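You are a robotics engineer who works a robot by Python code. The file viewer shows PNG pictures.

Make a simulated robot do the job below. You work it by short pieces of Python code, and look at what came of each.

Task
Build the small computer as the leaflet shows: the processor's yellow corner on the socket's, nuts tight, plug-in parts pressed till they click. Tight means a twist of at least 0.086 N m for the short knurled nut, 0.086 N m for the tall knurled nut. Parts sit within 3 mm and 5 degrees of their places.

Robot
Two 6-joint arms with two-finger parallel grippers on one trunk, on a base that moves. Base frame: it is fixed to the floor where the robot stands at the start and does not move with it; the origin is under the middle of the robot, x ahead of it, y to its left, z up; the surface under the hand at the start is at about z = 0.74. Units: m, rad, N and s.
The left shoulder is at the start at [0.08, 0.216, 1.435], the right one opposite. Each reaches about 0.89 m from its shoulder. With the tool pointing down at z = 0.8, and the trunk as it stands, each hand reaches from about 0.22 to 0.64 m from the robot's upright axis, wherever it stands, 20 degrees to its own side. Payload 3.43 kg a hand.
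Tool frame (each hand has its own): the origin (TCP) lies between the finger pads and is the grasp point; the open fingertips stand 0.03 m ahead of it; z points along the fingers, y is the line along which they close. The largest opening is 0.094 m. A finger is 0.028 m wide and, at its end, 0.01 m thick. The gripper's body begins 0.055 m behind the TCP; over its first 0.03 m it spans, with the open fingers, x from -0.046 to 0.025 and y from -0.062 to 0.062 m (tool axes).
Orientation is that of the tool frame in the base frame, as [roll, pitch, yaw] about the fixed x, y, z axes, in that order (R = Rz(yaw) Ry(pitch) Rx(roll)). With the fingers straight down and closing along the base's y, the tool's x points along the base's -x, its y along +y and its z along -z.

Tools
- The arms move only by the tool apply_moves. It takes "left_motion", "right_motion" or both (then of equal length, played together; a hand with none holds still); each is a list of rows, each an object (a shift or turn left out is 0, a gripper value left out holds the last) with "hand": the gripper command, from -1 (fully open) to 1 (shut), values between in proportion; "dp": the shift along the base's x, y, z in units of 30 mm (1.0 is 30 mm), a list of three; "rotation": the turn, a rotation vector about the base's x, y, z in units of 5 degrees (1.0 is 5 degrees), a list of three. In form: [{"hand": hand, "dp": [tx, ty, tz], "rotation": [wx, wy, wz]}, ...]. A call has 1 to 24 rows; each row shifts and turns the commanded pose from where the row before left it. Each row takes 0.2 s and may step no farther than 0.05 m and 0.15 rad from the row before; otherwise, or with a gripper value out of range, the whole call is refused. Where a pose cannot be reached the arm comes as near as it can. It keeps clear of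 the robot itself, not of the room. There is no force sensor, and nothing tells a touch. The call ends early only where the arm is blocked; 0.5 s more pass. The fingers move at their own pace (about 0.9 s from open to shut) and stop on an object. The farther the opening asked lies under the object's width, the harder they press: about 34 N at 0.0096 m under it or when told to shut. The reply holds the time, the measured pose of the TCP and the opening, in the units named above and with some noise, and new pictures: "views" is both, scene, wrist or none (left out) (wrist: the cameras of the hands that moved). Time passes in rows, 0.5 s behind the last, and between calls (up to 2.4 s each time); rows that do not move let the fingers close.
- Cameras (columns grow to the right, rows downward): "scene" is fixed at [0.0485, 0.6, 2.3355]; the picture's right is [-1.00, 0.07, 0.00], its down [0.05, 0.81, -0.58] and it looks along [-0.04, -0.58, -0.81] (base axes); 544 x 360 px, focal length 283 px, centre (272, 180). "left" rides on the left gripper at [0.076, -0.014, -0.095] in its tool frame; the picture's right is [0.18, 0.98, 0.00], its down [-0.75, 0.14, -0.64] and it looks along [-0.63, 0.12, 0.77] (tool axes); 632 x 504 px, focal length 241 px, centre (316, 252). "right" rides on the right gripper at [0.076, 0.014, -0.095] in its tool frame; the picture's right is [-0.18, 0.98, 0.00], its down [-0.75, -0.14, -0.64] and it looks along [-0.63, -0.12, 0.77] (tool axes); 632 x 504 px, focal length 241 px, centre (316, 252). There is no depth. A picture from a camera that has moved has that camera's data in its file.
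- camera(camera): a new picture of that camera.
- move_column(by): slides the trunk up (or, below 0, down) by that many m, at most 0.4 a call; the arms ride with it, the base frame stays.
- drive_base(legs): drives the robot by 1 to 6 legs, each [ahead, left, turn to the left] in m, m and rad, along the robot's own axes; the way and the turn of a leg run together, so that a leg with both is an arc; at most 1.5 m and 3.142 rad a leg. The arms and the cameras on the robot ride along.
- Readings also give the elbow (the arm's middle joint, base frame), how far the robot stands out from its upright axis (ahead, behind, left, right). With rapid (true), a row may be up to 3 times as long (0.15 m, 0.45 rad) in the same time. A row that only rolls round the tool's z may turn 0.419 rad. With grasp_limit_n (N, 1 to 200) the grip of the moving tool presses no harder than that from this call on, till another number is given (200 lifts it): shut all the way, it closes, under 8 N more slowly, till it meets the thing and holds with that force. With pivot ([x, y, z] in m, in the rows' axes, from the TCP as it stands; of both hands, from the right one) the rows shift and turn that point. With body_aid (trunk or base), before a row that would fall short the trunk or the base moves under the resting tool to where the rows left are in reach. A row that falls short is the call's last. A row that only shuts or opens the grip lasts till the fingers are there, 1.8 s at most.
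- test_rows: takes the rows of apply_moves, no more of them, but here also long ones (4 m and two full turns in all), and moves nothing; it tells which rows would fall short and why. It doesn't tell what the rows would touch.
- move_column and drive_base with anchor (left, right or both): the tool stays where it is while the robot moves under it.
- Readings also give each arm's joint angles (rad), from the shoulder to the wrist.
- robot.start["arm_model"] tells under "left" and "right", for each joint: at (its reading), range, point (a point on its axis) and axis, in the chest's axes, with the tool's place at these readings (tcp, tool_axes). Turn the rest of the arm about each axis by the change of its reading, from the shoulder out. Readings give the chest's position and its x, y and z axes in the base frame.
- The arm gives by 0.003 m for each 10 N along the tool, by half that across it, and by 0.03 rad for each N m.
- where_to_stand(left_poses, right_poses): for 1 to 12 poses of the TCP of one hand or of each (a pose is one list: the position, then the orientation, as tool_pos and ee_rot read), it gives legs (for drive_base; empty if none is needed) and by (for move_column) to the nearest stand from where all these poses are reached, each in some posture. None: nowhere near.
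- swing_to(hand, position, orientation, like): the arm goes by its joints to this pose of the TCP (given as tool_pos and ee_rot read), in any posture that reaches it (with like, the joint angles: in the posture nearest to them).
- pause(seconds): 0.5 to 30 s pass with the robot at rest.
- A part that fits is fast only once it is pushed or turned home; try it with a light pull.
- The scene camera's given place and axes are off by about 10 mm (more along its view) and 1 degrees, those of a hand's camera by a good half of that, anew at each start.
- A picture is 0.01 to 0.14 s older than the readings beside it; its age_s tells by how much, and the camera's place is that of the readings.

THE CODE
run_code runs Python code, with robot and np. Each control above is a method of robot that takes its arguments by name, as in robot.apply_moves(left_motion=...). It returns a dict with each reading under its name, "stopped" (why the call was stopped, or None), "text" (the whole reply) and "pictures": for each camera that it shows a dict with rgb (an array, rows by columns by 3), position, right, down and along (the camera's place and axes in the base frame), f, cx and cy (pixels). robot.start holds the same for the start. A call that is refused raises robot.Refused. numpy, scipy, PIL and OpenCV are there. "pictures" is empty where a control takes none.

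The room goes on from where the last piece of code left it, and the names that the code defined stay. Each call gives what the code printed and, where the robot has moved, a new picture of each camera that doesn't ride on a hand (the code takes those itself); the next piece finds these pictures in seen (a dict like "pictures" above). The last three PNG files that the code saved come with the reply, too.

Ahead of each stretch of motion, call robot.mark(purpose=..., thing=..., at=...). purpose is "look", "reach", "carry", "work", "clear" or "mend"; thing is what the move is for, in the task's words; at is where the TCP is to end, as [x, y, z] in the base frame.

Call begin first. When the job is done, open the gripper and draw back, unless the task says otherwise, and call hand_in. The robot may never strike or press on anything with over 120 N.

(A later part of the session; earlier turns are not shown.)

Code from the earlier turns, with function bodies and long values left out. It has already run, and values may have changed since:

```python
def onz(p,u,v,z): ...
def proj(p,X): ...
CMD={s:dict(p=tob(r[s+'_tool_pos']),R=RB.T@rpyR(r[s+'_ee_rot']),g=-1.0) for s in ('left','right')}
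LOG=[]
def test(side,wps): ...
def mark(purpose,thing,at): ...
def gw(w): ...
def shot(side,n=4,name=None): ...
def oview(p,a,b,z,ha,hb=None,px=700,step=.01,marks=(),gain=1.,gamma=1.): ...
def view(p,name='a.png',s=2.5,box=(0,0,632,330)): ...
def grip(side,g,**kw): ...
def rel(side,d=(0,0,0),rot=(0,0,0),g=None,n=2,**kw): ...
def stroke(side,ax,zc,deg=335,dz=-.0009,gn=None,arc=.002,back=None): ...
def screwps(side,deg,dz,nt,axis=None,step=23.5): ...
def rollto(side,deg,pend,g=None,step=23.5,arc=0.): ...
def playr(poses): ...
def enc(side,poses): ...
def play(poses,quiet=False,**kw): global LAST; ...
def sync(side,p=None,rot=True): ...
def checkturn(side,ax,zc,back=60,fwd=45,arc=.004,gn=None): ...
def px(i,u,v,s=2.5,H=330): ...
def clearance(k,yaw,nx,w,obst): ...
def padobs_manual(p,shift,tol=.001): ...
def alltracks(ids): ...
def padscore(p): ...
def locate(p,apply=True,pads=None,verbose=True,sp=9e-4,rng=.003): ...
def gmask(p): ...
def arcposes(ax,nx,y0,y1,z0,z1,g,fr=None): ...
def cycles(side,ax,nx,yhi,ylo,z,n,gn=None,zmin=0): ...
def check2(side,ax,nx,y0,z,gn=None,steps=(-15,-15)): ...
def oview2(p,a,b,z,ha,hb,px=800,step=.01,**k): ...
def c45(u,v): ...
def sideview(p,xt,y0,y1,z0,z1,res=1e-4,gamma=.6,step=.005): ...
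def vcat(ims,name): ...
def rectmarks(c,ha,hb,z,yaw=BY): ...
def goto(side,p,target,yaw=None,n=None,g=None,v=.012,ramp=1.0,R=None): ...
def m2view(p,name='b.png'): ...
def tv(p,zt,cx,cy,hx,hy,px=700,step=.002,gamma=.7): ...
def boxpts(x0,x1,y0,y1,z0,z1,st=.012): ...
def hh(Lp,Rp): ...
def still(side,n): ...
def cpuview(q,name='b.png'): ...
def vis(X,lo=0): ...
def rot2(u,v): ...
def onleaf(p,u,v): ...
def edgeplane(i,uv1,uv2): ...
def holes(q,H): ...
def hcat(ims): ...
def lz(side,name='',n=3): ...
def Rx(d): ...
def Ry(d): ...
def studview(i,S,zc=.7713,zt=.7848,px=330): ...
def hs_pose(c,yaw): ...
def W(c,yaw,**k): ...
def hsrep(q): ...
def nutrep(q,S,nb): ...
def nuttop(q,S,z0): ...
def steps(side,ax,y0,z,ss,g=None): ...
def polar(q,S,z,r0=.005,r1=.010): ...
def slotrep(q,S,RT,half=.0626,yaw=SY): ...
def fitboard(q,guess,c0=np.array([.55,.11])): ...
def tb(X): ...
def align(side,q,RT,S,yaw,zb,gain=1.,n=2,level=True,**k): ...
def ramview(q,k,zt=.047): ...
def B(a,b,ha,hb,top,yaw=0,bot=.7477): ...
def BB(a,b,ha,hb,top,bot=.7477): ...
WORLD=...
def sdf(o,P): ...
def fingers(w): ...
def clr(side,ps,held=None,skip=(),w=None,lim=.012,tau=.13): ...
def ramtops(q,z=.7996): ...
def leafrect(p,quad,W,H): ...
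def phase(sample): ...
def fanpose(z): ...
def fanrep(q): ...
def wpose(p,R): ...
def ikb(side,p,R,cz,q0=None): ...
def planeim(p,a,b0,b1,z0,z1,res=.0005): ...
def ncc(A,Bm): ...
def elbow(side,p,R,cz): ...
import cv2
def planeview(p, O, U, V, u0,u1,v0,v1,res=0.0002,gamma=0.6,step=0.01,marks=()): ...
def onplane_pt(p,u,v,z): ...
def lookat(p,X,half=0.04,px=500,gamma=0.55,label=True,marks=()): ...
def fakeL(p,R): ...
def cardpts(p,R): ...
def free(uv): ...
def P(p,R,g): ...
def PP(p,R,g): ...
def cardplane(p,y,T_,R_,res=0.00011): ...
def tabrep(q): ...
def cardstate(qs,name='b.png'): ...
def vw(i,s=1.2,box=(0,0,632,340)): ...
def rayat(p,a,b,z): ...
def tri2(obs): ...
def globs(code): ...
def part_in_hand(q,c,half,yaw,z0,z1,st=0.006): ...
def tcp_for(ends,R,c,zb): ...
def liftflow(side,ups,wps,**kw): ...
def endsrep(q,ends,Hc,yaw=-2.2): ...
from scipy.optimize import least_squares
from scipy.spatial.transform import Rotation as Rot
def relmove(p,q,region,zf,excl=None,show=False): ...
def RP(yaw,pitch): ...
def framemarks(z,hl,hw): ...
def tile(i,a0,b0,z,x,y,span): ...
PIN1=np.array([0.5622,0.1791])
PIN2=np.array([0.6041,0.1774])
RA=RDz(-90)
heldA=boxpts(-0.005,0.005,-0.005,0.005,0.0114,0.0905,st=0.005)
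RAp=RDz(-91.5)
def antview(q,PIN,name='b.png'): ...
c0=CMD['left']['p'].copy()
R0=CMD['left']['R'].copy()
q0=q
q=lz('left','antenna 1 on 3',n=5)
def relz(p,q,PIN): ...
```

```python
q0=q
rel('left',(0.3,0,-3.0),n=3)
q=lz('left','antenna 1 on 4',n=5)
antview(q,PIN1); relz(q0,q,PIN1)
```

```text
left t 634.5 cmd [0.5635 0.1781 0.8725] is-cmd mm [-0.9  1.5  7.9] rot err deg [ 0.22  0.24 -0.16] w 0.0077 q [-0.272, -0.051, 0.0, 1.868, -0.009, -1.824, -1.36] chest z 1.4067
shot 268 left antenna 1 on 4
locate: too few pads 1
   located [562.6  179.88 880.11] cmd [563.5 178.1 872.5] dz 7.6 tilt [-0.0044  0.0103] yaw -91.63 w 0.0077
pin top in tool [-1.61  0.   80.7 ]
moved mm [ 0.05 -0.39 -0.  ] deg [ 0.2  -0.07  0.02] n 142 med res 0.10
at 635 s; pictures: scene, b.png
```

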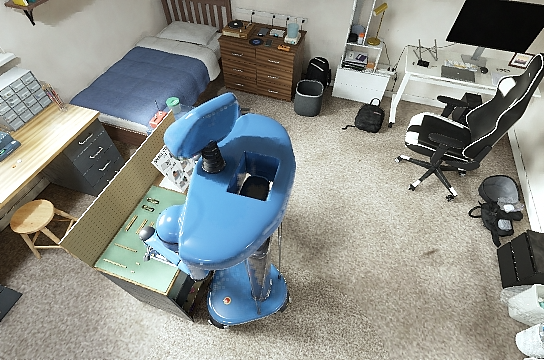

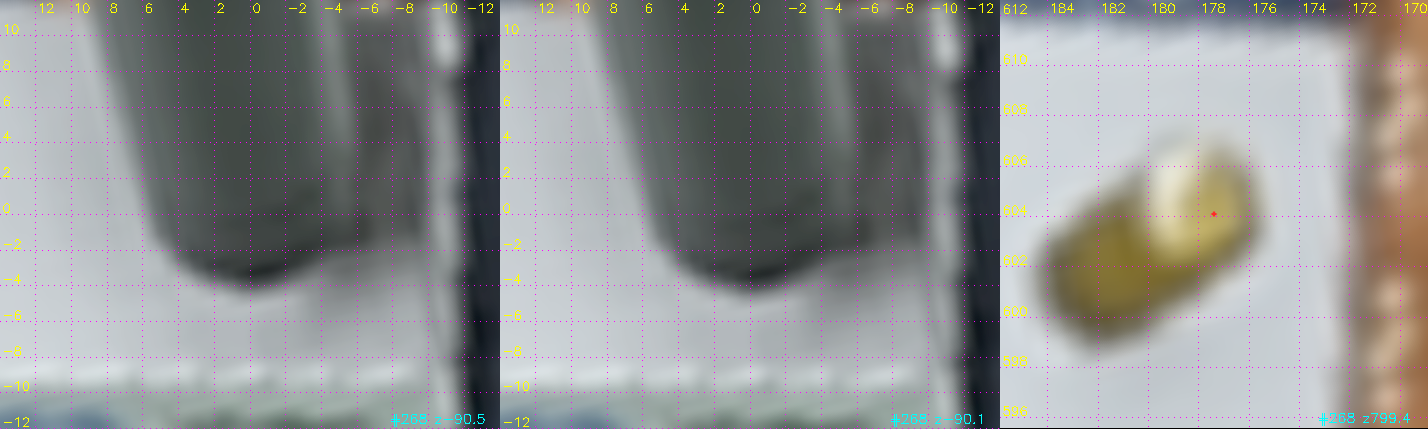

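```python
q1=q
rel('left',(-0.3,0,8.5),n=3)
q=lz('left','antenna 1 pull',n=5)
antview(q,PIN1); relz(q1,q,PIN1)
```

```text
left t 635.3 cmd [0.5632 0.178  0.8809] is-cmd mm [-1.4  2.2 -0.5] rot err deg [-0.14  0.19 -0.25] w 0.0077 q [-0.269, -0.056, 0.0, 1.876, -0.003, -1.824, -1.363] chest z 1.4064
shot 269 left antenna 1 pull
locate: too few pads 2
   located [562.2  180.36 880.23] cmd [563.2 178.  880.9] dz -0.6 tilt [-0.0032  0.0047] yaw -91.74 w 0.0077
pin top in tool [-1.64  0.31 80.82]
moved mm [-0.04  0.4   0.09] deg [-0.24  0.   -0.01] n 111 med res 0.07
at 635 s; pictures: scene, b.png
```

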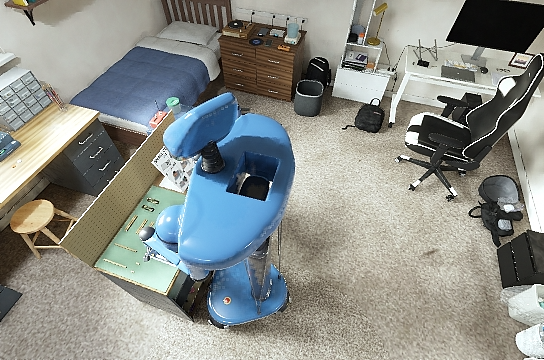

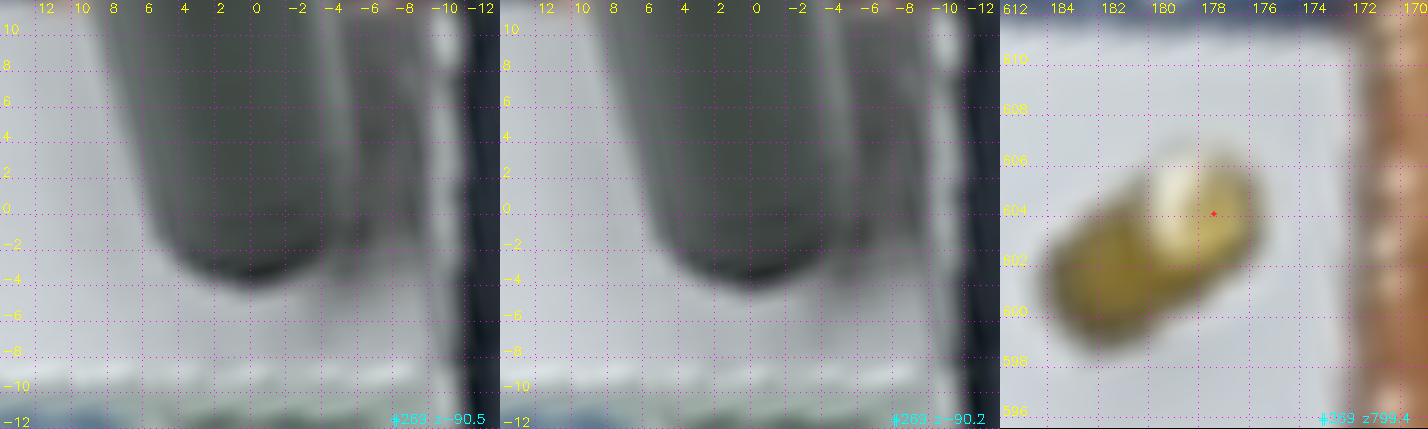

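```python
rel('left',(0,0,0.9),n=1)
q=lz('left','antenna 1 pull b',n=5)
relz(q1,q,PIN1); antview(q,PIN1)
```

```text
left t 636.0 cmd [0.5632 0.178  0.8818] is-cmd mm [-1.4  1.4  1. ] rot err deg [ 0.05  0.28 -0.28] w 0.0077 q [-0.271, -0.054, 0.0, 1.881, -0.005, -1.834, -1.363] chest z 1.4067
shot 270 left antenna 1 pull b
locate: too few pads 1
   located [562.24 179.56 883.15] cmd [563.2 178.  881.8] dz 1.4 tilt [-0.0043  0.0074] yaw -91.74 w 0.0077
moved mm [0.33 0.38 3.39] deg [-0.19  0.06 -0.04] n 111 med res 0.20
pin top in tool [-1.06  0.35 83.75]
at 636 s; pictures: scene, b.png
```

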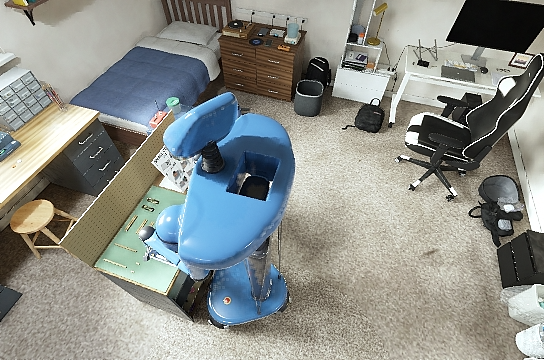

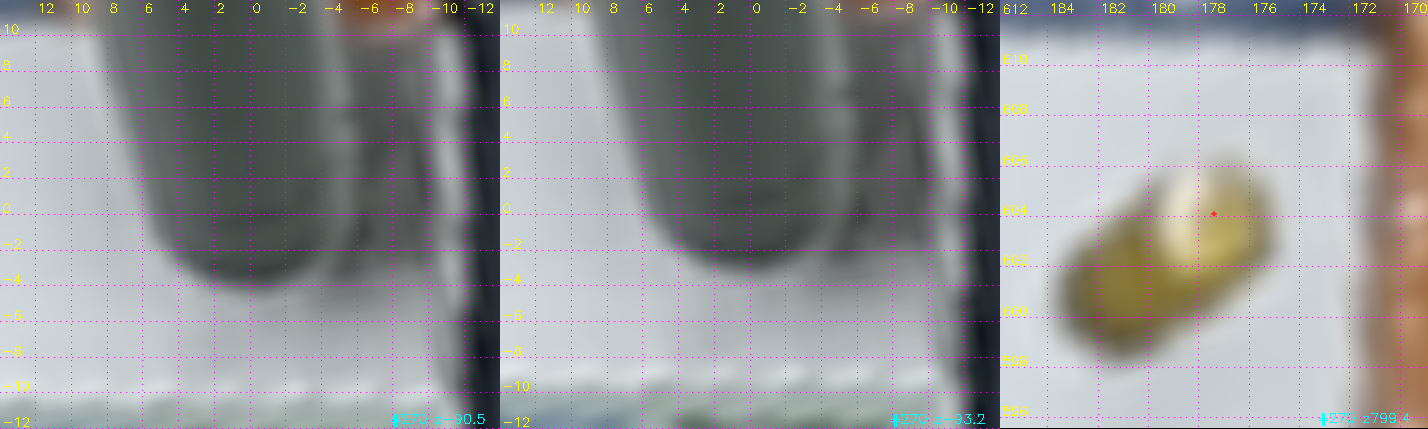

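```python
mark('mend','antenna',[0.5628,0.1802,0.880])
c0=CMD['left']['p'].copy(); R0=CMD['left']['R'].copy()
rows=[(np.array([c0[0],c0[1],z/1000]),R0,1.0) for z in (884.5,888,890.5,890.5,888,884,880.5,877.5,875,873.5)]
play({'left':rows})
q=lz('left','antenna 1 repressed',n=5)
relz(q1,q,PIN1); antview(q,PIN1); q2=q
```

```text
left t 638.2 cmd [0.5632 0.178  0.8734] is-cmd mm [-1.1  1.9  7.1] rot err deg [ 0.03  0.24 -0.13] w 0.0077 q [-0.271, -0.054, 0.0, 1.869, -0.005, -1.822, -1.361] chest z 1.408
shot 271 left antenna 1 repressed
locate: too few pads 3
   located [561.99 179.89 880.32] cmd [563.2 178.  873.4] dz 6.9 tilt [-0.004   0.0071] yaw -91.62 w 0.0077
moved mm [-0.14  0.25  0.02] deg [-0.12 -0.06  0.03] n 111 med res 0.09
pin top in tool [-1.34  0.58 80.91]
at 638 s; pictures: scene, b.png
```

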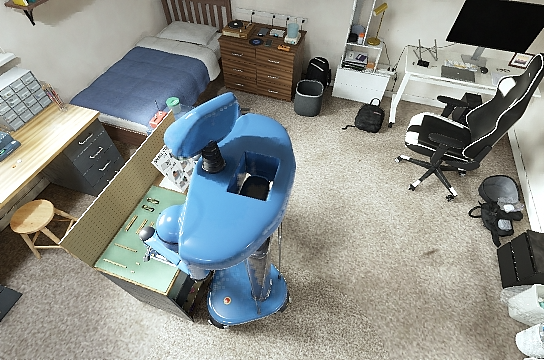

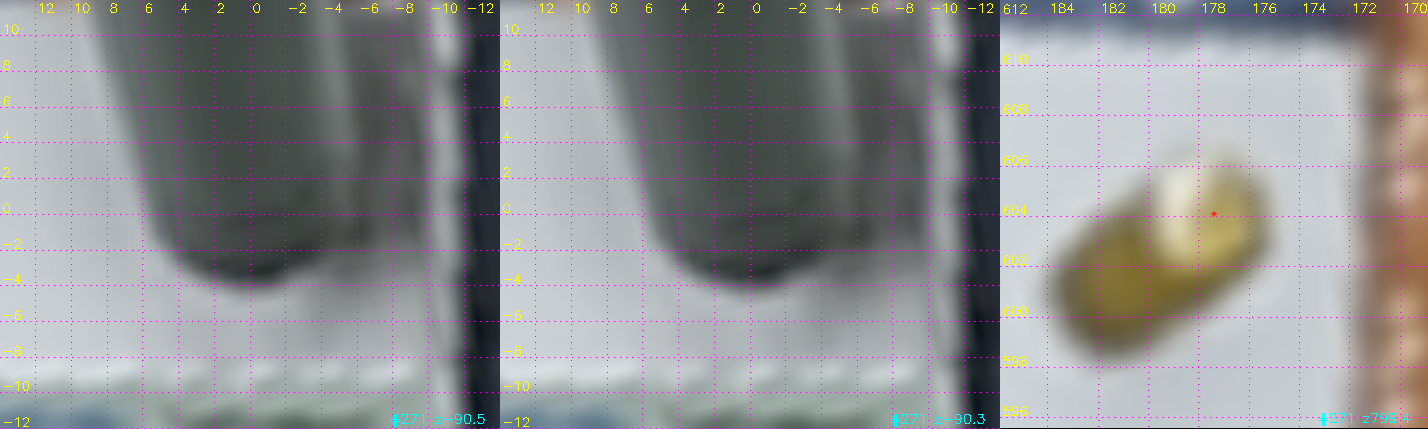

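```python
mark('work','antenna',[0.5628,0.1802,0.880])
rel('left',(0,0,6.8),n=3)
q=lz('left','antenna 1 pull 2',n=5)
relz(q2,q,PIN1)
```

```text
left t 639.1 cmd [0.5632 0.178  0.8803] is-cmd mm [-1.5  1.7 -0. ] rot err deg [ 0.04  0.05 -0.3 ] w 0.0077 q [-0.272, -0.059, 0.0, 1.878, -0.007, -1.822, -1.361] chest z 1.4071
shot 272 left antenna 1 pull 2
locate: too few pads 2
   located [561.65 179.73 880.13] cmd [563.2 178.  880.3] dz -0.1 tilt [-0.0012  0.0071] yaw -91.74 w 0.0077
moved mm [-0.19 -0.02 -0.05] deg [-0.   -0.09 -0.01] n 115 med res 0.07
at 639 s; pictures: scene
```

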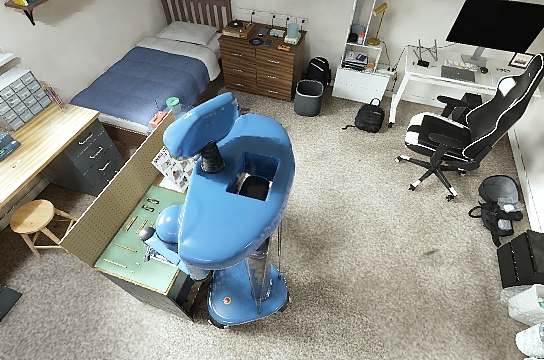

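```python
WORLD['ant1']=B(PIN1[0],PIN1[1],0.005,0.005,0.869); WORLD.pop('apin1',None)
mark('clear','antenna',[0.563,0.178,0.92])
rel('left',(0,0,-1.3),n=1,quiet=True)
grip('left',gw(0.016))
wL=[dict(p=np.array([0.575,0.172,0.924]),R=CMD['left']['R']),dict(p=np.array([0.68,0.06,0.92]),R=RA,g=gw(0.02)),dict(p=np.array([0.7193,-0.0535,0.872]),R=RA)]
pL=liftflow('left',[5,17,33],wL,v=0.04)
clr('left',pL,lim=0.02); print(len(pL),hh(pL,still('right',len(pL))).min())
print(test('left',[dict(p=p_,R=R_) for p_,R_,g_ in pL]+[dict(p=np.array([0.7193,-0.0535,0.8365]),R=RA)]))
```

```text
left t 640.2 cmd [0.5632 0.178  0.8791] is-cmd mm [-1.3  1.3  1. ] rot err deg [ 0.14  0.24 -0.21] w 0.0166 q [-0.272, -0.056, 0.0, 1.873, -0.007, -1.824, -1.36] chest z 1.4074
clearance: {('gpu', 'finger'): (np.float64(2.8), 1), ('ant1', 'finger'): (np.float64(1.9), 1), ('ant2', 'finger'): (np.float64(15.2), 13)} rows 13
13 167.0
every row is in reach
None
at 640 s; pictures: scene
```

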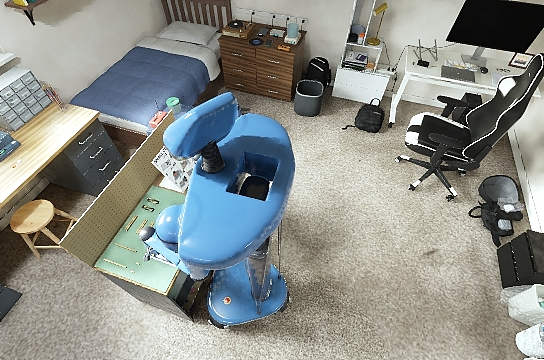

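```python
wL=[dict(p=np.array([0.585,0.165,0.927]),R=CMD['left']['R']),dict(p=np.array([0.68,0.06,0.92]),R=RA,g=gw(0.02)),dict(p=np.array([0.7193,-0.0535,0.872]),R=RA)]
pL=liftflow('left',[5,17,31,42],wL,v=0.04)
clr('left',pL[2:],lim=0.02)
mark('reach','antenna',[0.7193,-0.0518,0.838])
play({'left':pL})
q=lz('left','over antenna 2',n=4)
view(q,'a.png',s=2.2,box=(0,0,632,330))
vcat([hcat([oview(q,a,b,z,0.012,0.012,px=500,step=0.002,gamma=0.6) for a,b,z in ((0.7192,-0.0516,0.8268),(0.7192,-0.0516,0.7477))])],'b.png')
```

```text
clearance: {('gpu', 'finger'): (np.float64(4.2), 1), ('ant1', 'finger'): (np.float64(1.9), 1), ('ant2', 'finger'): (np.float64(15.2), 12)} rows 12
left t 643.6 cmd [ 0.7193 -0.0534  0.8719] is-cmd mm [-2.   1.7  2. ] rot err deg [-0.    0.19 -0.46] w 0.0204 q [-0.604, 0.691, 0.0, 0.768, 0.002, -1.461, -1.005] chest z 1.4074
shot 273 left over antenna 2
locate: too few pads in view 0
   located [717.34 -51.73 873.76] cmd [719.3 -53.4 871.9] dz 1.9 tilt [-0.0034 -0.0004] yaw -90.45 w 0.0204
at 644 s; pictures: scene, a.png, b.png
```

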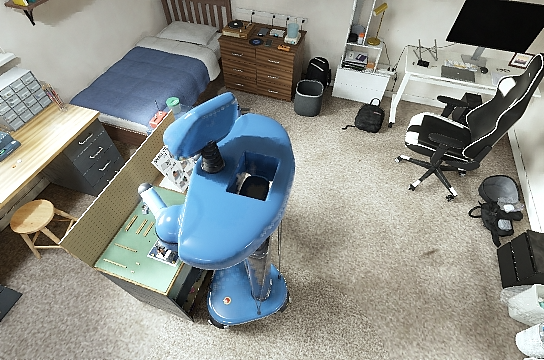

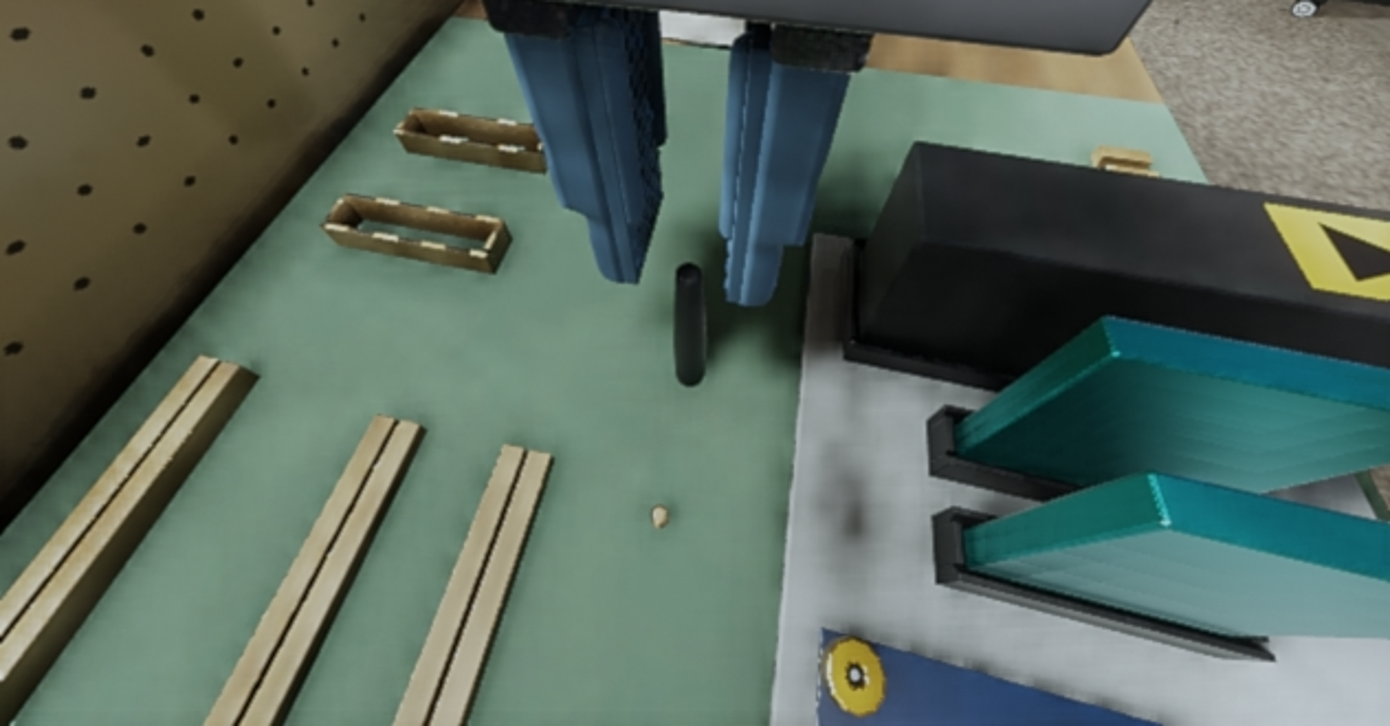

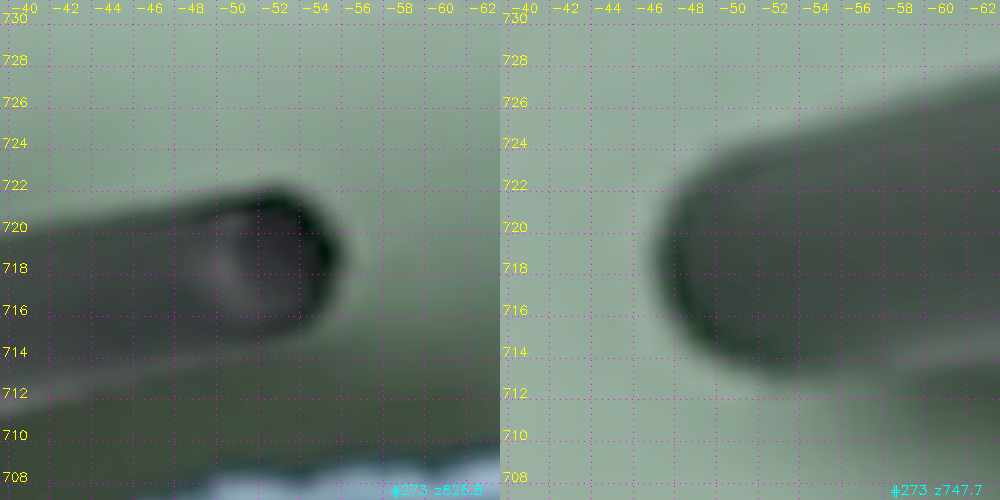

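```python
goto('left',q,np.array([0.7187,-0.0525,0.8380]),R=RA,n=5)
q=lz('left','antenna 2 pre-grip',n=4); qp=q
ztop=q['T'][2]-0.8268; zbot=q['T'][2]-0.7477; print(ztop,zbot)
vcat([hcat([tv(q,z,0.0,0.0,0.012,0.014,px=600,step=0.002,gamma=0.55) for z in (ztop,zbot)])],'b.png')
```

```text
left t 645.1 cmd [ 0.7206 -0.0542  0.8362] is-cmd mm [-0.   0.7  1.4] rot err deg [ 0.01  0.4  -0.39] w 0.0204 q [-0.602, 0.798, 0.0, 0.443, 0.002, -1.243, -0.998] chest z 1.4074
shot 274 left antenna 2 pre-grip
locate: too few pads in view 0
   located [720.95 -53.1  837.53] cmd [720.6 -54.2 836.2] dz 1.4 tilt [-0.0032  0.0004] yaw -89.91 w 0.0204
0.010729116722822729 0.08982911672282268
at 645 s; pictures: scene, b.png
```

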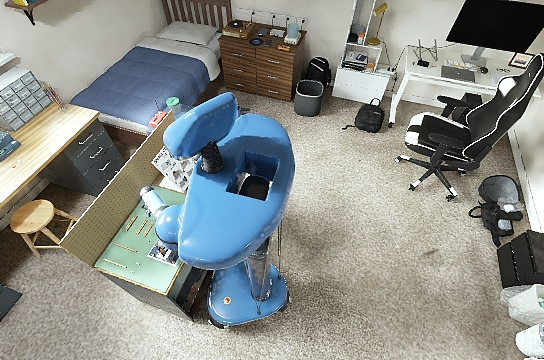

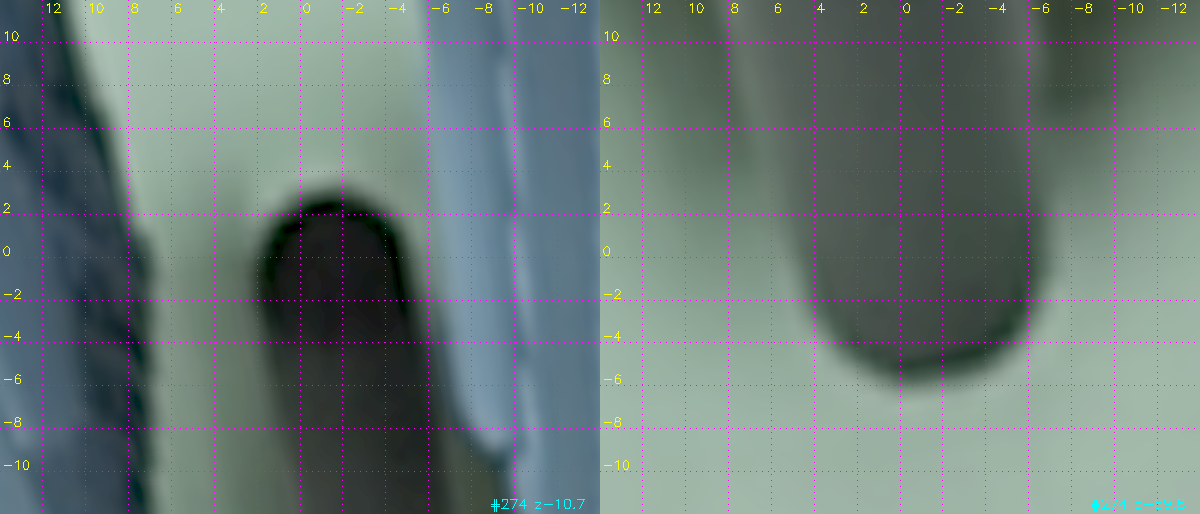

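```python
rel('left',(-1.5,0.5,0.3),n=1,quiet=True)
grip('left',1.0)
q=lz('left','antenna 2 gripped',n=4); qd=q
ztop=q['T'][2]-0.8268; zbot=q['T'][2]-0.7477; print(ztop,zbot)
vcat([hcat([tv(q,z,0.0,0.0,0.012,0.014,px=600,step=0.002,gamma=0.55) for z in (ztop,zbot)])],'b.png')
```

```text
left t 646.3 cmd [ 0.7192 -0.0538  0.8365] is-cmd mm [-0.4  1.1  1.4] rot err deg [-0.01  0.37 -0.42] w 0.0074 q [-0.604, 0.784, 0.0, 0.473, 0.002, -1.258, -0.997] chest z 1.4074
shot 275 left antenna 2 gripped
locate: too few pads in view 0
   located [718.94 -52.37 837.96] cmd [719.2 -53.8 836.5] dz 1.5 tilt [-0.0032 -0.0003] yaw -89.93 w 0.0074
0.011162305218448854 0.0902623052184488
at 646 s; pictures: scene, b.png
```

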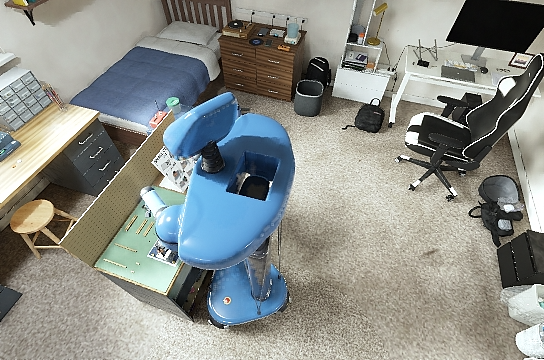

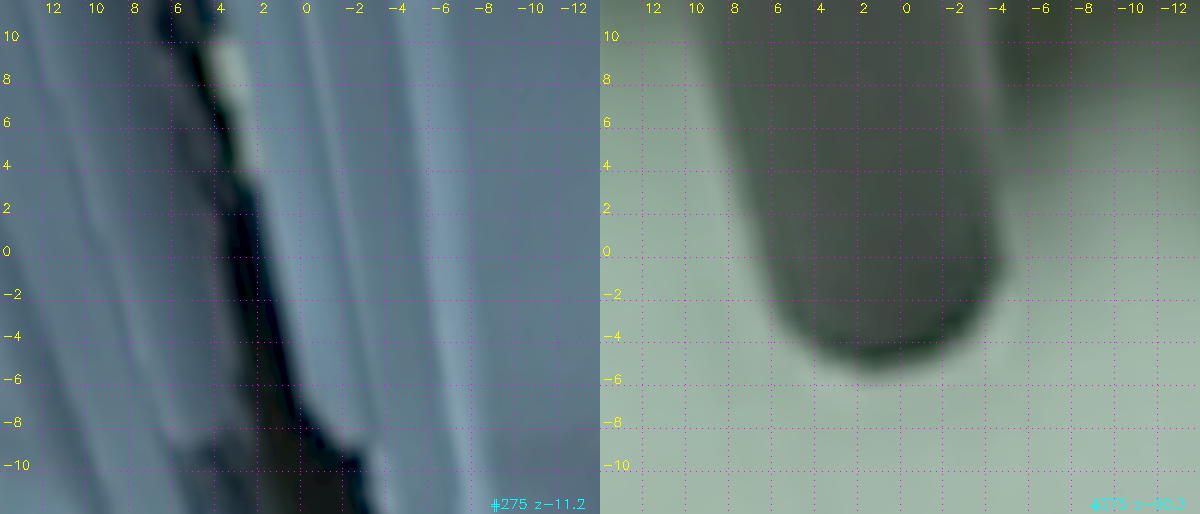

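```python
WORLD.pop('ant2',None)
p0=CMD['left']['p'].copy()
wL=[dict(p=p0+[0,0.004,0.04],R=CMD['left']['R']),dict(p=np.array([0.70,0.10,0.918]),R=RAp),dict(p=np.array([0.645,0.180,0.927]),R=RAp),dict(p=np.array([0.611,0.178,0.922]),R=RAp),dict(p=np.array([0.6042,0.1765,0.901]),R=RAp)]
pL=liftflow('left',[3,10,21],wL,v=0.035)
clr('left',pL,held=heldA,lim=0.025)
print(test('left',[dict(p=p_,R=R_) for p_,R_,g_ in pL]))
mark('carry','antenna',[0.6041,0.1774,0.88])
play({'left':pL})
q=lz('left','antenna 2 over pin',n=5)
view(q,'a.png',s=2.2,box=(0,0,632,330))
zp=q['T'][2]-0.7994
vcat([hcat([tv(q,z,0.0,0.0,0.012,0.014,px=500,step=0.002,gamma=0.7) for z in (0.0903,zp,zp+0.0094)])],'b.png')
print(np.round((np.r_[PIN2,0.7994]-q['T'])@q['Rt']*1000,2))
```

```text
clearance: {('fan', 'held'): (np.float64(21.9), 12), ('nutA', 'held'): (np.float64(11.9), 15), ('apin2', 'held'): (np.float64(11.1), 15), ('ant1', 'finger'): (np.float64(22.5), 15), ('port', 'held'): (np.float64(22.0), 15)} rows 15
every row is in reach
None
left t 649.7 cmd [0.6041 0.1765 0.901 ] is-cmd mm [-1.5  1.9  1.8] rot err deg [0.02 0.01 0.06] w 0.0074 q [-0.246, 0.059, 0.0, 1.817, 0.0, -1.876, -1.379] chest z 1.4074
shot 276 left antenna 2 over pin
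locate: too few pads 3 [-0.0002  0.0004  0.    ]
   located [603.08 178.28 902.41] cmd [604.1 176.5 901. ] dz 1.4 tilt [-0.0007 -0.0001] yaw -91.44 w 0.0074
[ -0.85   1.11 103.01]
at 650 s; pictures: scene, a.png, b.png
```

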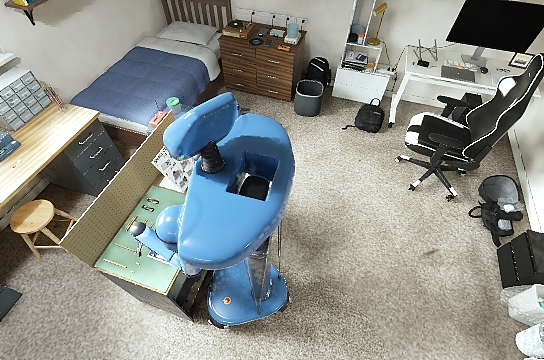

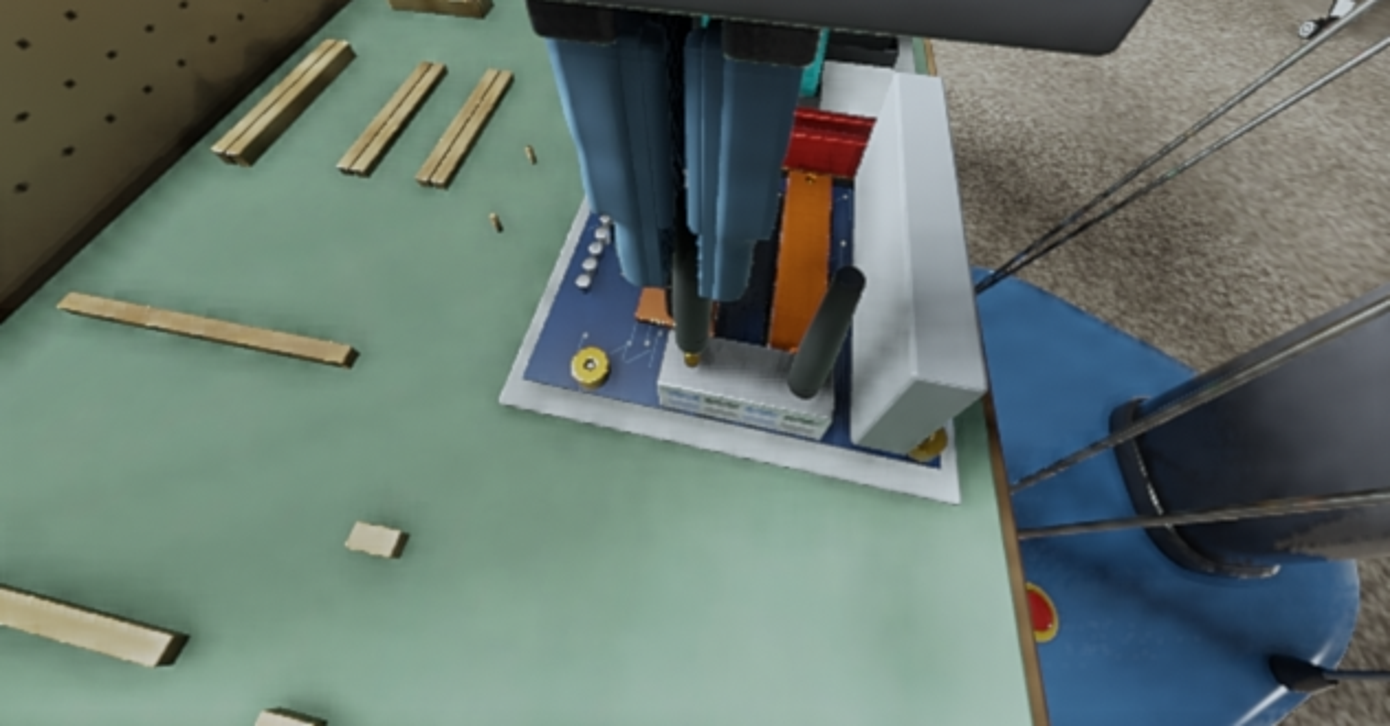

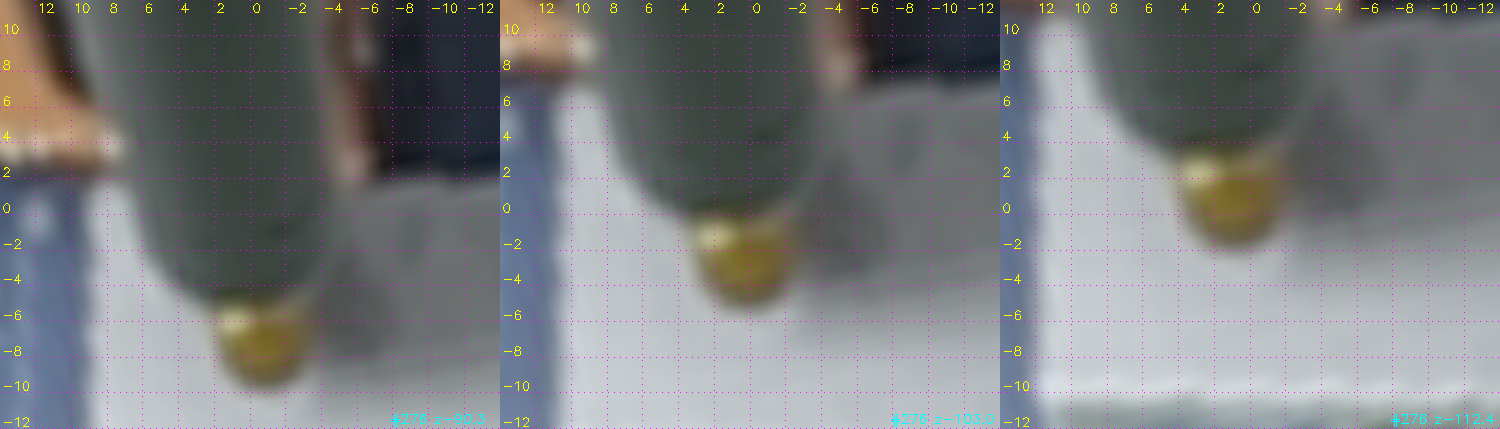

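```python
rel('left',(0.0,-0.8,-10.3),n=3)
q=lz('left','antenna 2 at tip',n=5)
zb=q['T'][2]-0.790
vcat([hcat([tv(q,z,0.0,0.0,0.012,0.014,px=500,step=0.002,gamma=0.7) for z in (0.0903,zb)])],'b.png')
print(np.round((np.r_[PIN2,0.7994]-q['T'])@q['Rt']*1000,2))
```

```text
left t 650.6 cmd [0.6041 0.1758 0.8908] is-cmd mm [-1.7  2.5  0.5] rot err deg [ 0.04  0.05 -0.  ] w 0.0074 q [-0.248, 0.054, 0.0, 1.787, 0.0, -1.843, -1.379] chest z 1.4072
shot 277 left antenna 2 at tip
locate: too few pads 3 [0.0002 0.0011 0.    ]
   located [602.61 178.48 891.36] cmd [604.1 175.8 890.8] dz 0.6 tilt [-0.0009  0.0004] yaw -91.47 w 0.0074
[-1.08  1.6  91.96]
at 651 s; pictures: scene, b.png
```

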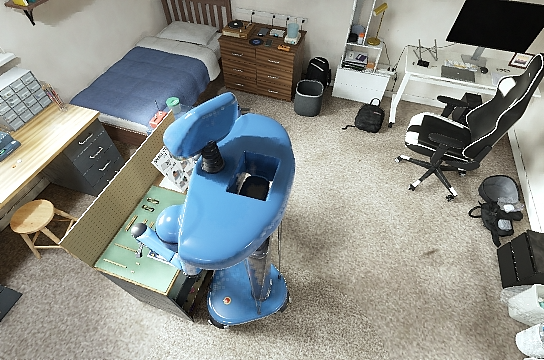

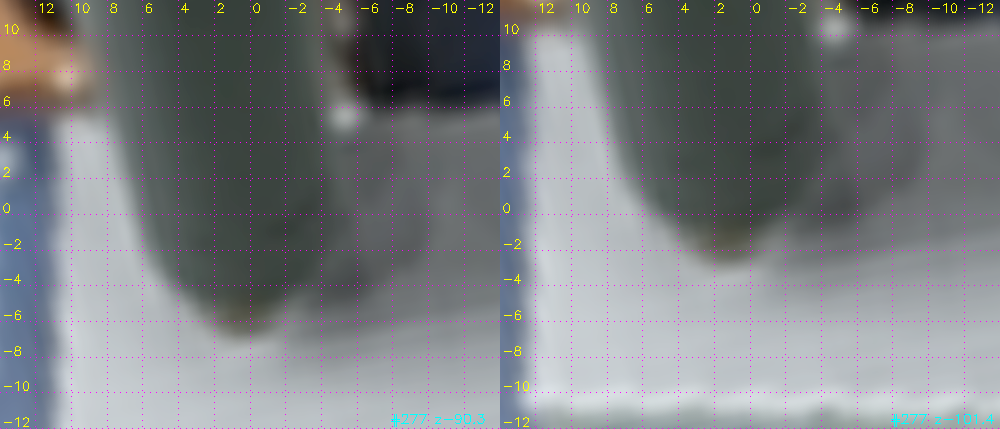

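```python
mark('work','antenna',[0.6033,0.178,0.880])
c0=CMD['left']['p'].copy(); R0=CMD['left']['R'].copy()
play({'left':[(c0+np.array(d)/1000,R0,1.0) for d in ((0.3,0,-1.5),(0.4,0,-4),(0.4,0,-6.5))]})
q=lz('left','antenna 2 on 1',n=4); qa=q
dz=(q['T'][2]-CMD['left']['p'][2])*1000
if dz<2.2:
    c0=CMD['left']['p'].copy()
    play({'left':[(np.array([c0[0],c0[1],z/1000]),R0,1.0) for z in (882,879,876,873.5)]})
    q=lz('left','antenna 2 pressed',n=5); q2=q
    relz(qa,q,PIN2)
vcat([hcat([tv(s,0.0903,0.0,0.0,0.012,0.014,px=500,step=0.002,gamma=0.7) for s in (qa,q)])],'b.png')
```

```text
left t 651.6 cmd [0.6044 0.1759 0.8842] is-cmd mm [-0.6  1.6  0.7] rot err deg [-0.02  0.09 -0.02] w 0.0074 q [-0.246, 0.054, 0.0, 1.766, 0.002, -1.822, -1.381] chest z 1.4072
shot 278 left antenna 2 on 1
locate: too few pads 3
   located [603.75 177.66 884.64] cmd [604.4 175.9 884.2] dz 0.5 tilt [-0.0018 -0.0006] yaw -91.45 w 0.0074
left t 652.6 cmd [0.6044 0.1759 0.8734] is-cmd mm [-0.6  0.8  5.8] rot err deg [ 0.14 -0.12  0.02] w 0.0074 q [-0.248, 0.056, 0.0, 1.745, -0.002, -1.801, -1.379] chest z 1.4071
shot 279 left antenna 2 pressed
locate: too few pads 3 [0.0001 0.0004 0.    ]
   located [603.87 177.1  879.05] cmd [604.4 175.9 873.4] dz 5.7 tilt [0.0017 0.0025] yaw -91.47 w 0.0074
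moved mm [-0.04 -0.64 -5.7 ] deg [ 0.15 -0.22  0.04] n 109 med res 0.15
at 653 s; pictures: scene, b.png
```

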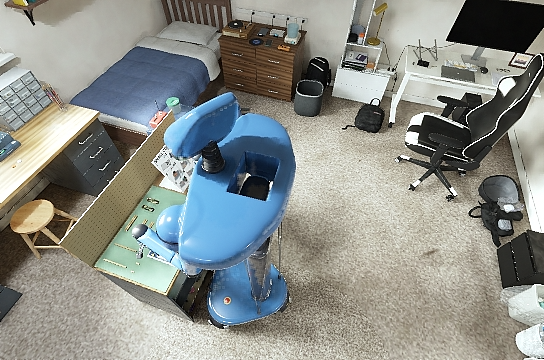

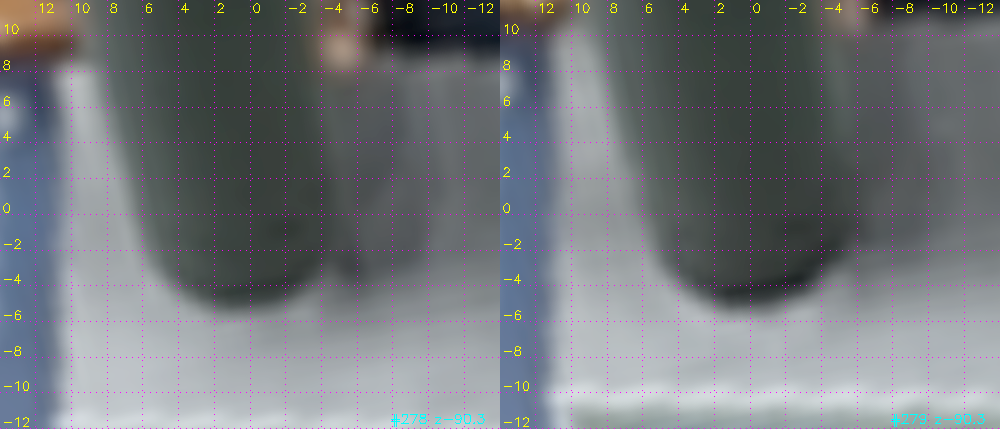

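```python
rel('left',(0,0,-1.6),n=1)
q3=lz('left','antenna 2 pressed b',n=4); x=relz(q2,q3,PIN2)
if abs(x[2])<0.3:
    rel('left',(0,0,7.8),n=3)
    q=lz('left','antenna 2 pull',n=5); relz(q3,q,PIN2)
vcat([hcat([tv(s,0.0903,0.0,0.0,0.012,0.014,px=500,step=0.002,gamma=0.7) for s in (q3,q)])],'b.png')
```

```text
left t 652.9 cmd [0.6044 0.1759 0.8719] is-cmd mm [-0.6  1.   7.3] rot err deg [ 0.03 -0.11 -0.  ] w 0.0074 q [-0.246, 0.056, 0.0, 1.745, 0.0, -1.801, -1.381] chest z 1.407
shot 280 left antenna 2 pressed b
locate: too few pads 3 [0.0001 0.0003 0.    ]
   located [603.94 177.25 879.02] cmd [604.4 175.9 871.9] dz 7.1 tilt [0.0015 0.0006] yaw -91.49 w 0.0074
moved mm [0.15 0.12 0.03] deg [-0.07  0.05 -0.03] n 114 med res 0.05
left t 653.8 cmd [0.6044 0.1759 0.8797] is-cmd mm [ 0.   0.7 -0.2] rot err deg [-0.15 -0.22  0.01] w 0.0074 q [-0.246, 0.049, 0.0, 1.759, 0.002, -1.803, -1.381] chest z 1.4067
shot 281 left antenna 2 pull
locate: too few pads 3 [ 0.0007 -0.0006  0.    ]
   located [604.35 177.13 879.54] cmd [604.4 175.9 879.7] dz -0.1 tilt [ 0.0028 -0.0028] yaw -91.43 w 0.0074
moved mm [-0.36  0.14 -0.09] deg [-0.12 -0.15 -0.01] n 118 med res 0.15
at 654 s; pictures: scene, b.png
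```

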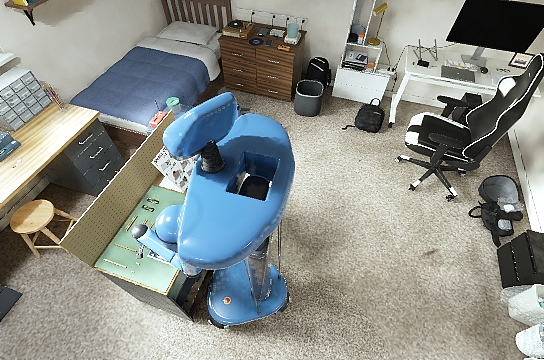

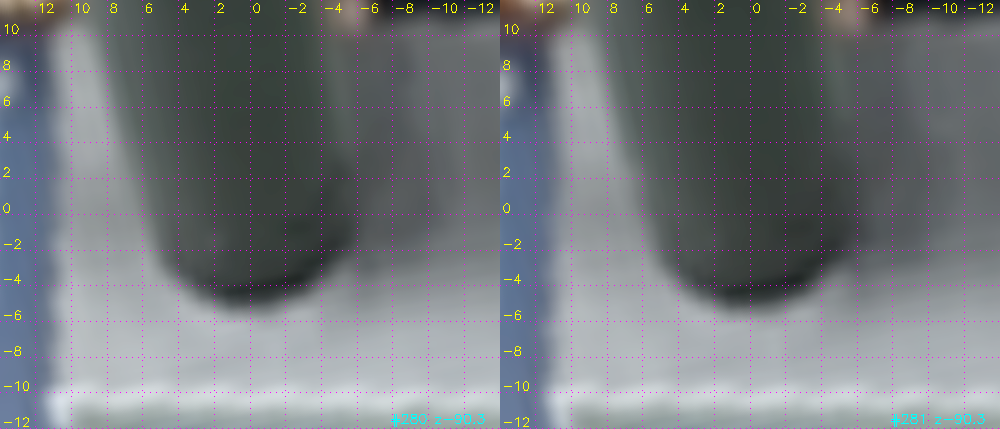

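```python
WORLD['ant2']=B(PIN2[0],PIN2[1],0.005,0.005,0.869); WORLD.pop('apin2',None)
mark('clear','antenna',[0.60,0.27,0.932])
rel('left',(0,0,-1.4),n=1,quiet=True)
grip('left',gw(0.018))
wL=[dict(p=np.array([0.604,0.195,0.929]),R=CMD['left']['R']),dict(p=np.array([0.60,0.27,0.932]),R=CMD['left']['R'],g=-1.0)]
pL=liftflow('left',[5,17,31,43],wL,v=0.03)
clr('left',pL,lim=0.02)
t=test('left',[dict(p=p_,R=R_) for p_,R_,g_ in pL])
play({'left':pL})
ql=lz('left','final left',n=6)
view(ql,'a.png',s=2.3,box=(0,0,632,400))
qr=shot('right',5,'final right'); view(qr,'b.png',s=3.5,box=(400,0,632,330))
```

```text
left t 654.9 cmd [0.6044 0.1759 0.8782] is-cmd mm [-0.9  2.2  1.4] rot err deg [0.13 0.3  0.08] w 0.0175 q [-0.246, 0.056, 0.0, 1.747, -0.002, -1.808, -1.381] chest z 1.4076
clearance: {('ant1', 'finger'): (np.float64(12.1), 1), ('ant2', 'finger'): (np.float64(3.6), 1)} rows 9
every row is in reach
left t 657.3 cmd [0.5999 0.27   0.9319] is-cmd mm [-0.8  0.2 -0. ] rot err deg [0.13 0.39 0.03] w 0.094 q [0.003, 0.051, 0.0, 1.92, -0.003, -1.979, -1.632] chest z 1.4076
shot 282 left final left
locate: too few pads 3 [ 0.0001 -0.0005  0.    ]
   located [599.41 270.37 932.06] cmd [599.9 270.  931.9] dz 0.2 tilt [-0.0074  0.0022] yaw -91.47 w 0.094
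shot 283 right final right
at 657 s; pictures: scene, a.png, b.png
```

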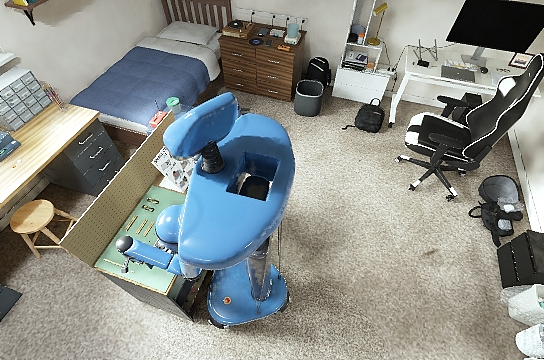

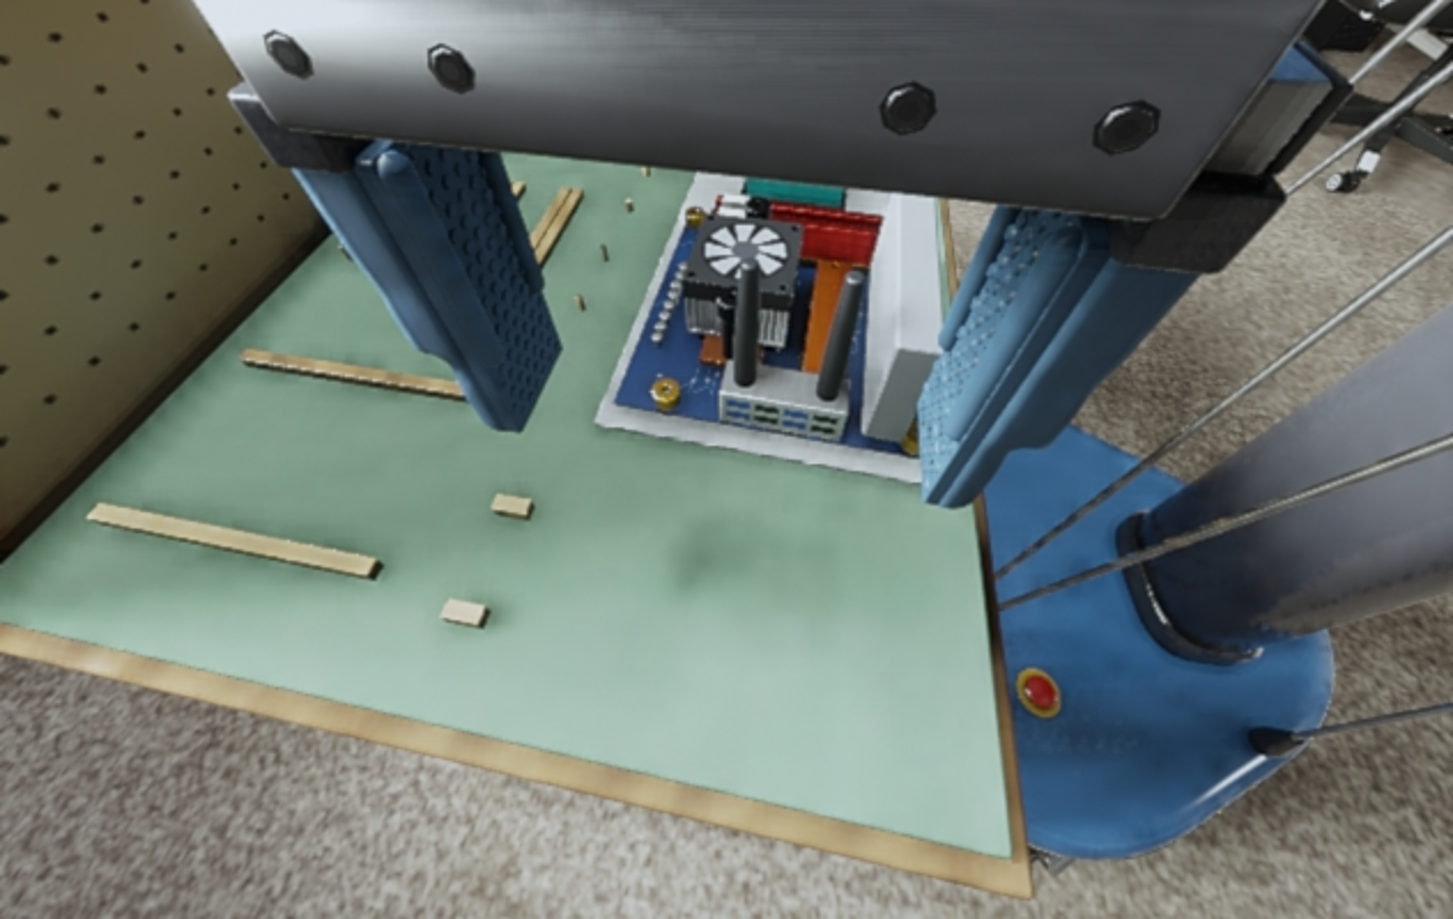

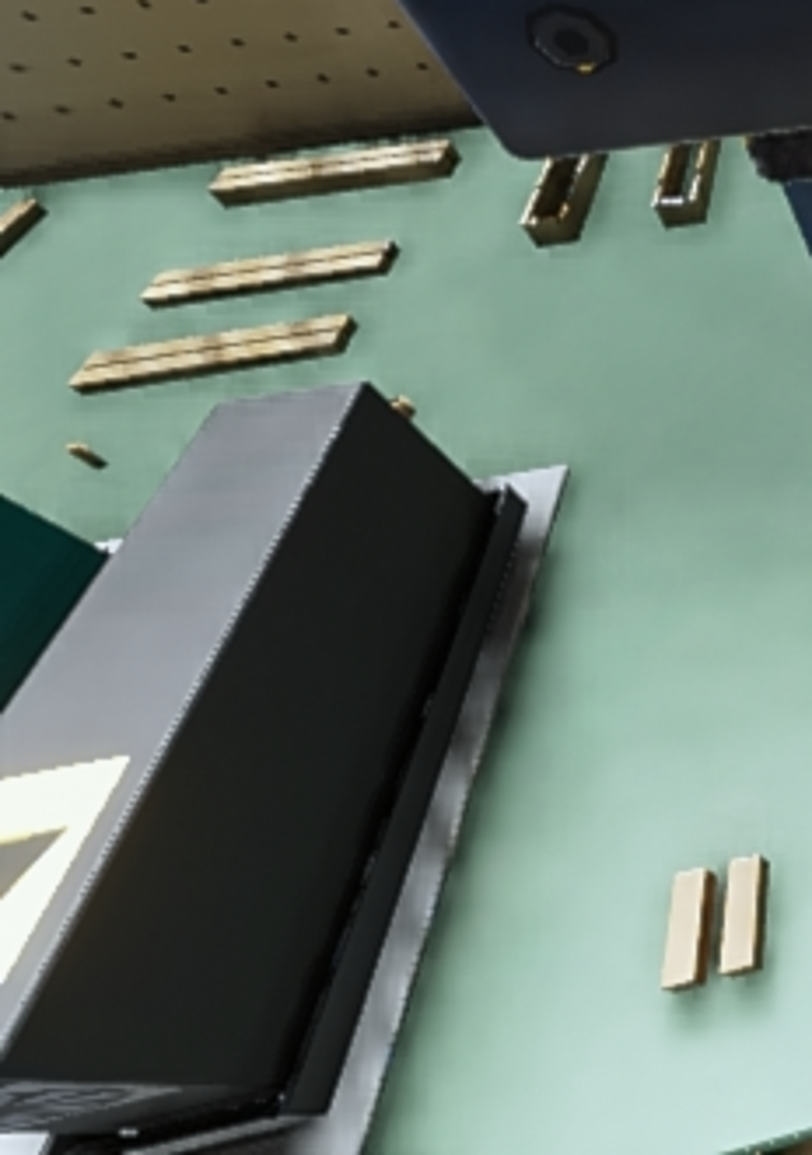

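```python
yw=np.radians(-2.25); Ua=np.array([np.cos(yw),np.sin(yw),0]); Vz=np.array([0,0,1.])
def orig(a,b): return np.array([a,b,0])-a*Ua/Ua[0]
I1=planeview(ql,orig(0.5622,0.1791),Ua,Vz,0.66,0.505,0.755,0.88,res=0.00021,gamma=0.6,step=0.01,marks=[np.r_[PIN1,0.869],np.r_[PIN1,0.7896],np.r_[PIN2,0.869],np.r_[PIN2,0.7896]])
I2=planeview(ql,orig(0.5323,0.1937),Ua,Vz,0.66,0.505,0.755,0.88,res=0.00021,gamma=0.6,step=0.01)
vcat([hcat([I1,I2])],'a.png')
I3=planeview(LOG[252],orig(0.5827,0.0393),Ua,Vz,0.66,0.505,0.755,0.82,res=0.00021,gamma=0.6,step=0.01)
I4=planeview(LOG[259],orig(0.5833,0.0598),Ua,Vz,0.66,0.505,0.755,0.82,res=0.00021,gamma=0.6,step=0.01)
I5=planeview(LOG[259],orig(0.5929,-0.0033),Ua,Vz,0.66,0.505,0.745,0.865,res=0.00021,gamma=0.6,step=0.01)
I6=planeview(LOG[273],orig(0.5918,-0.0333),Ua,Vz,0.66,0.505,0.745,0.865,res=0.00021,gamma=0.6,step=0.01)
vcat([hcat([I3,I4]),hcat([I5,I6])],'b.png')
view(LOG[4],'c.png',s=6,box=(0,70,350,215))
```

```text
at 657 s; pictures: a.png, b.png
```

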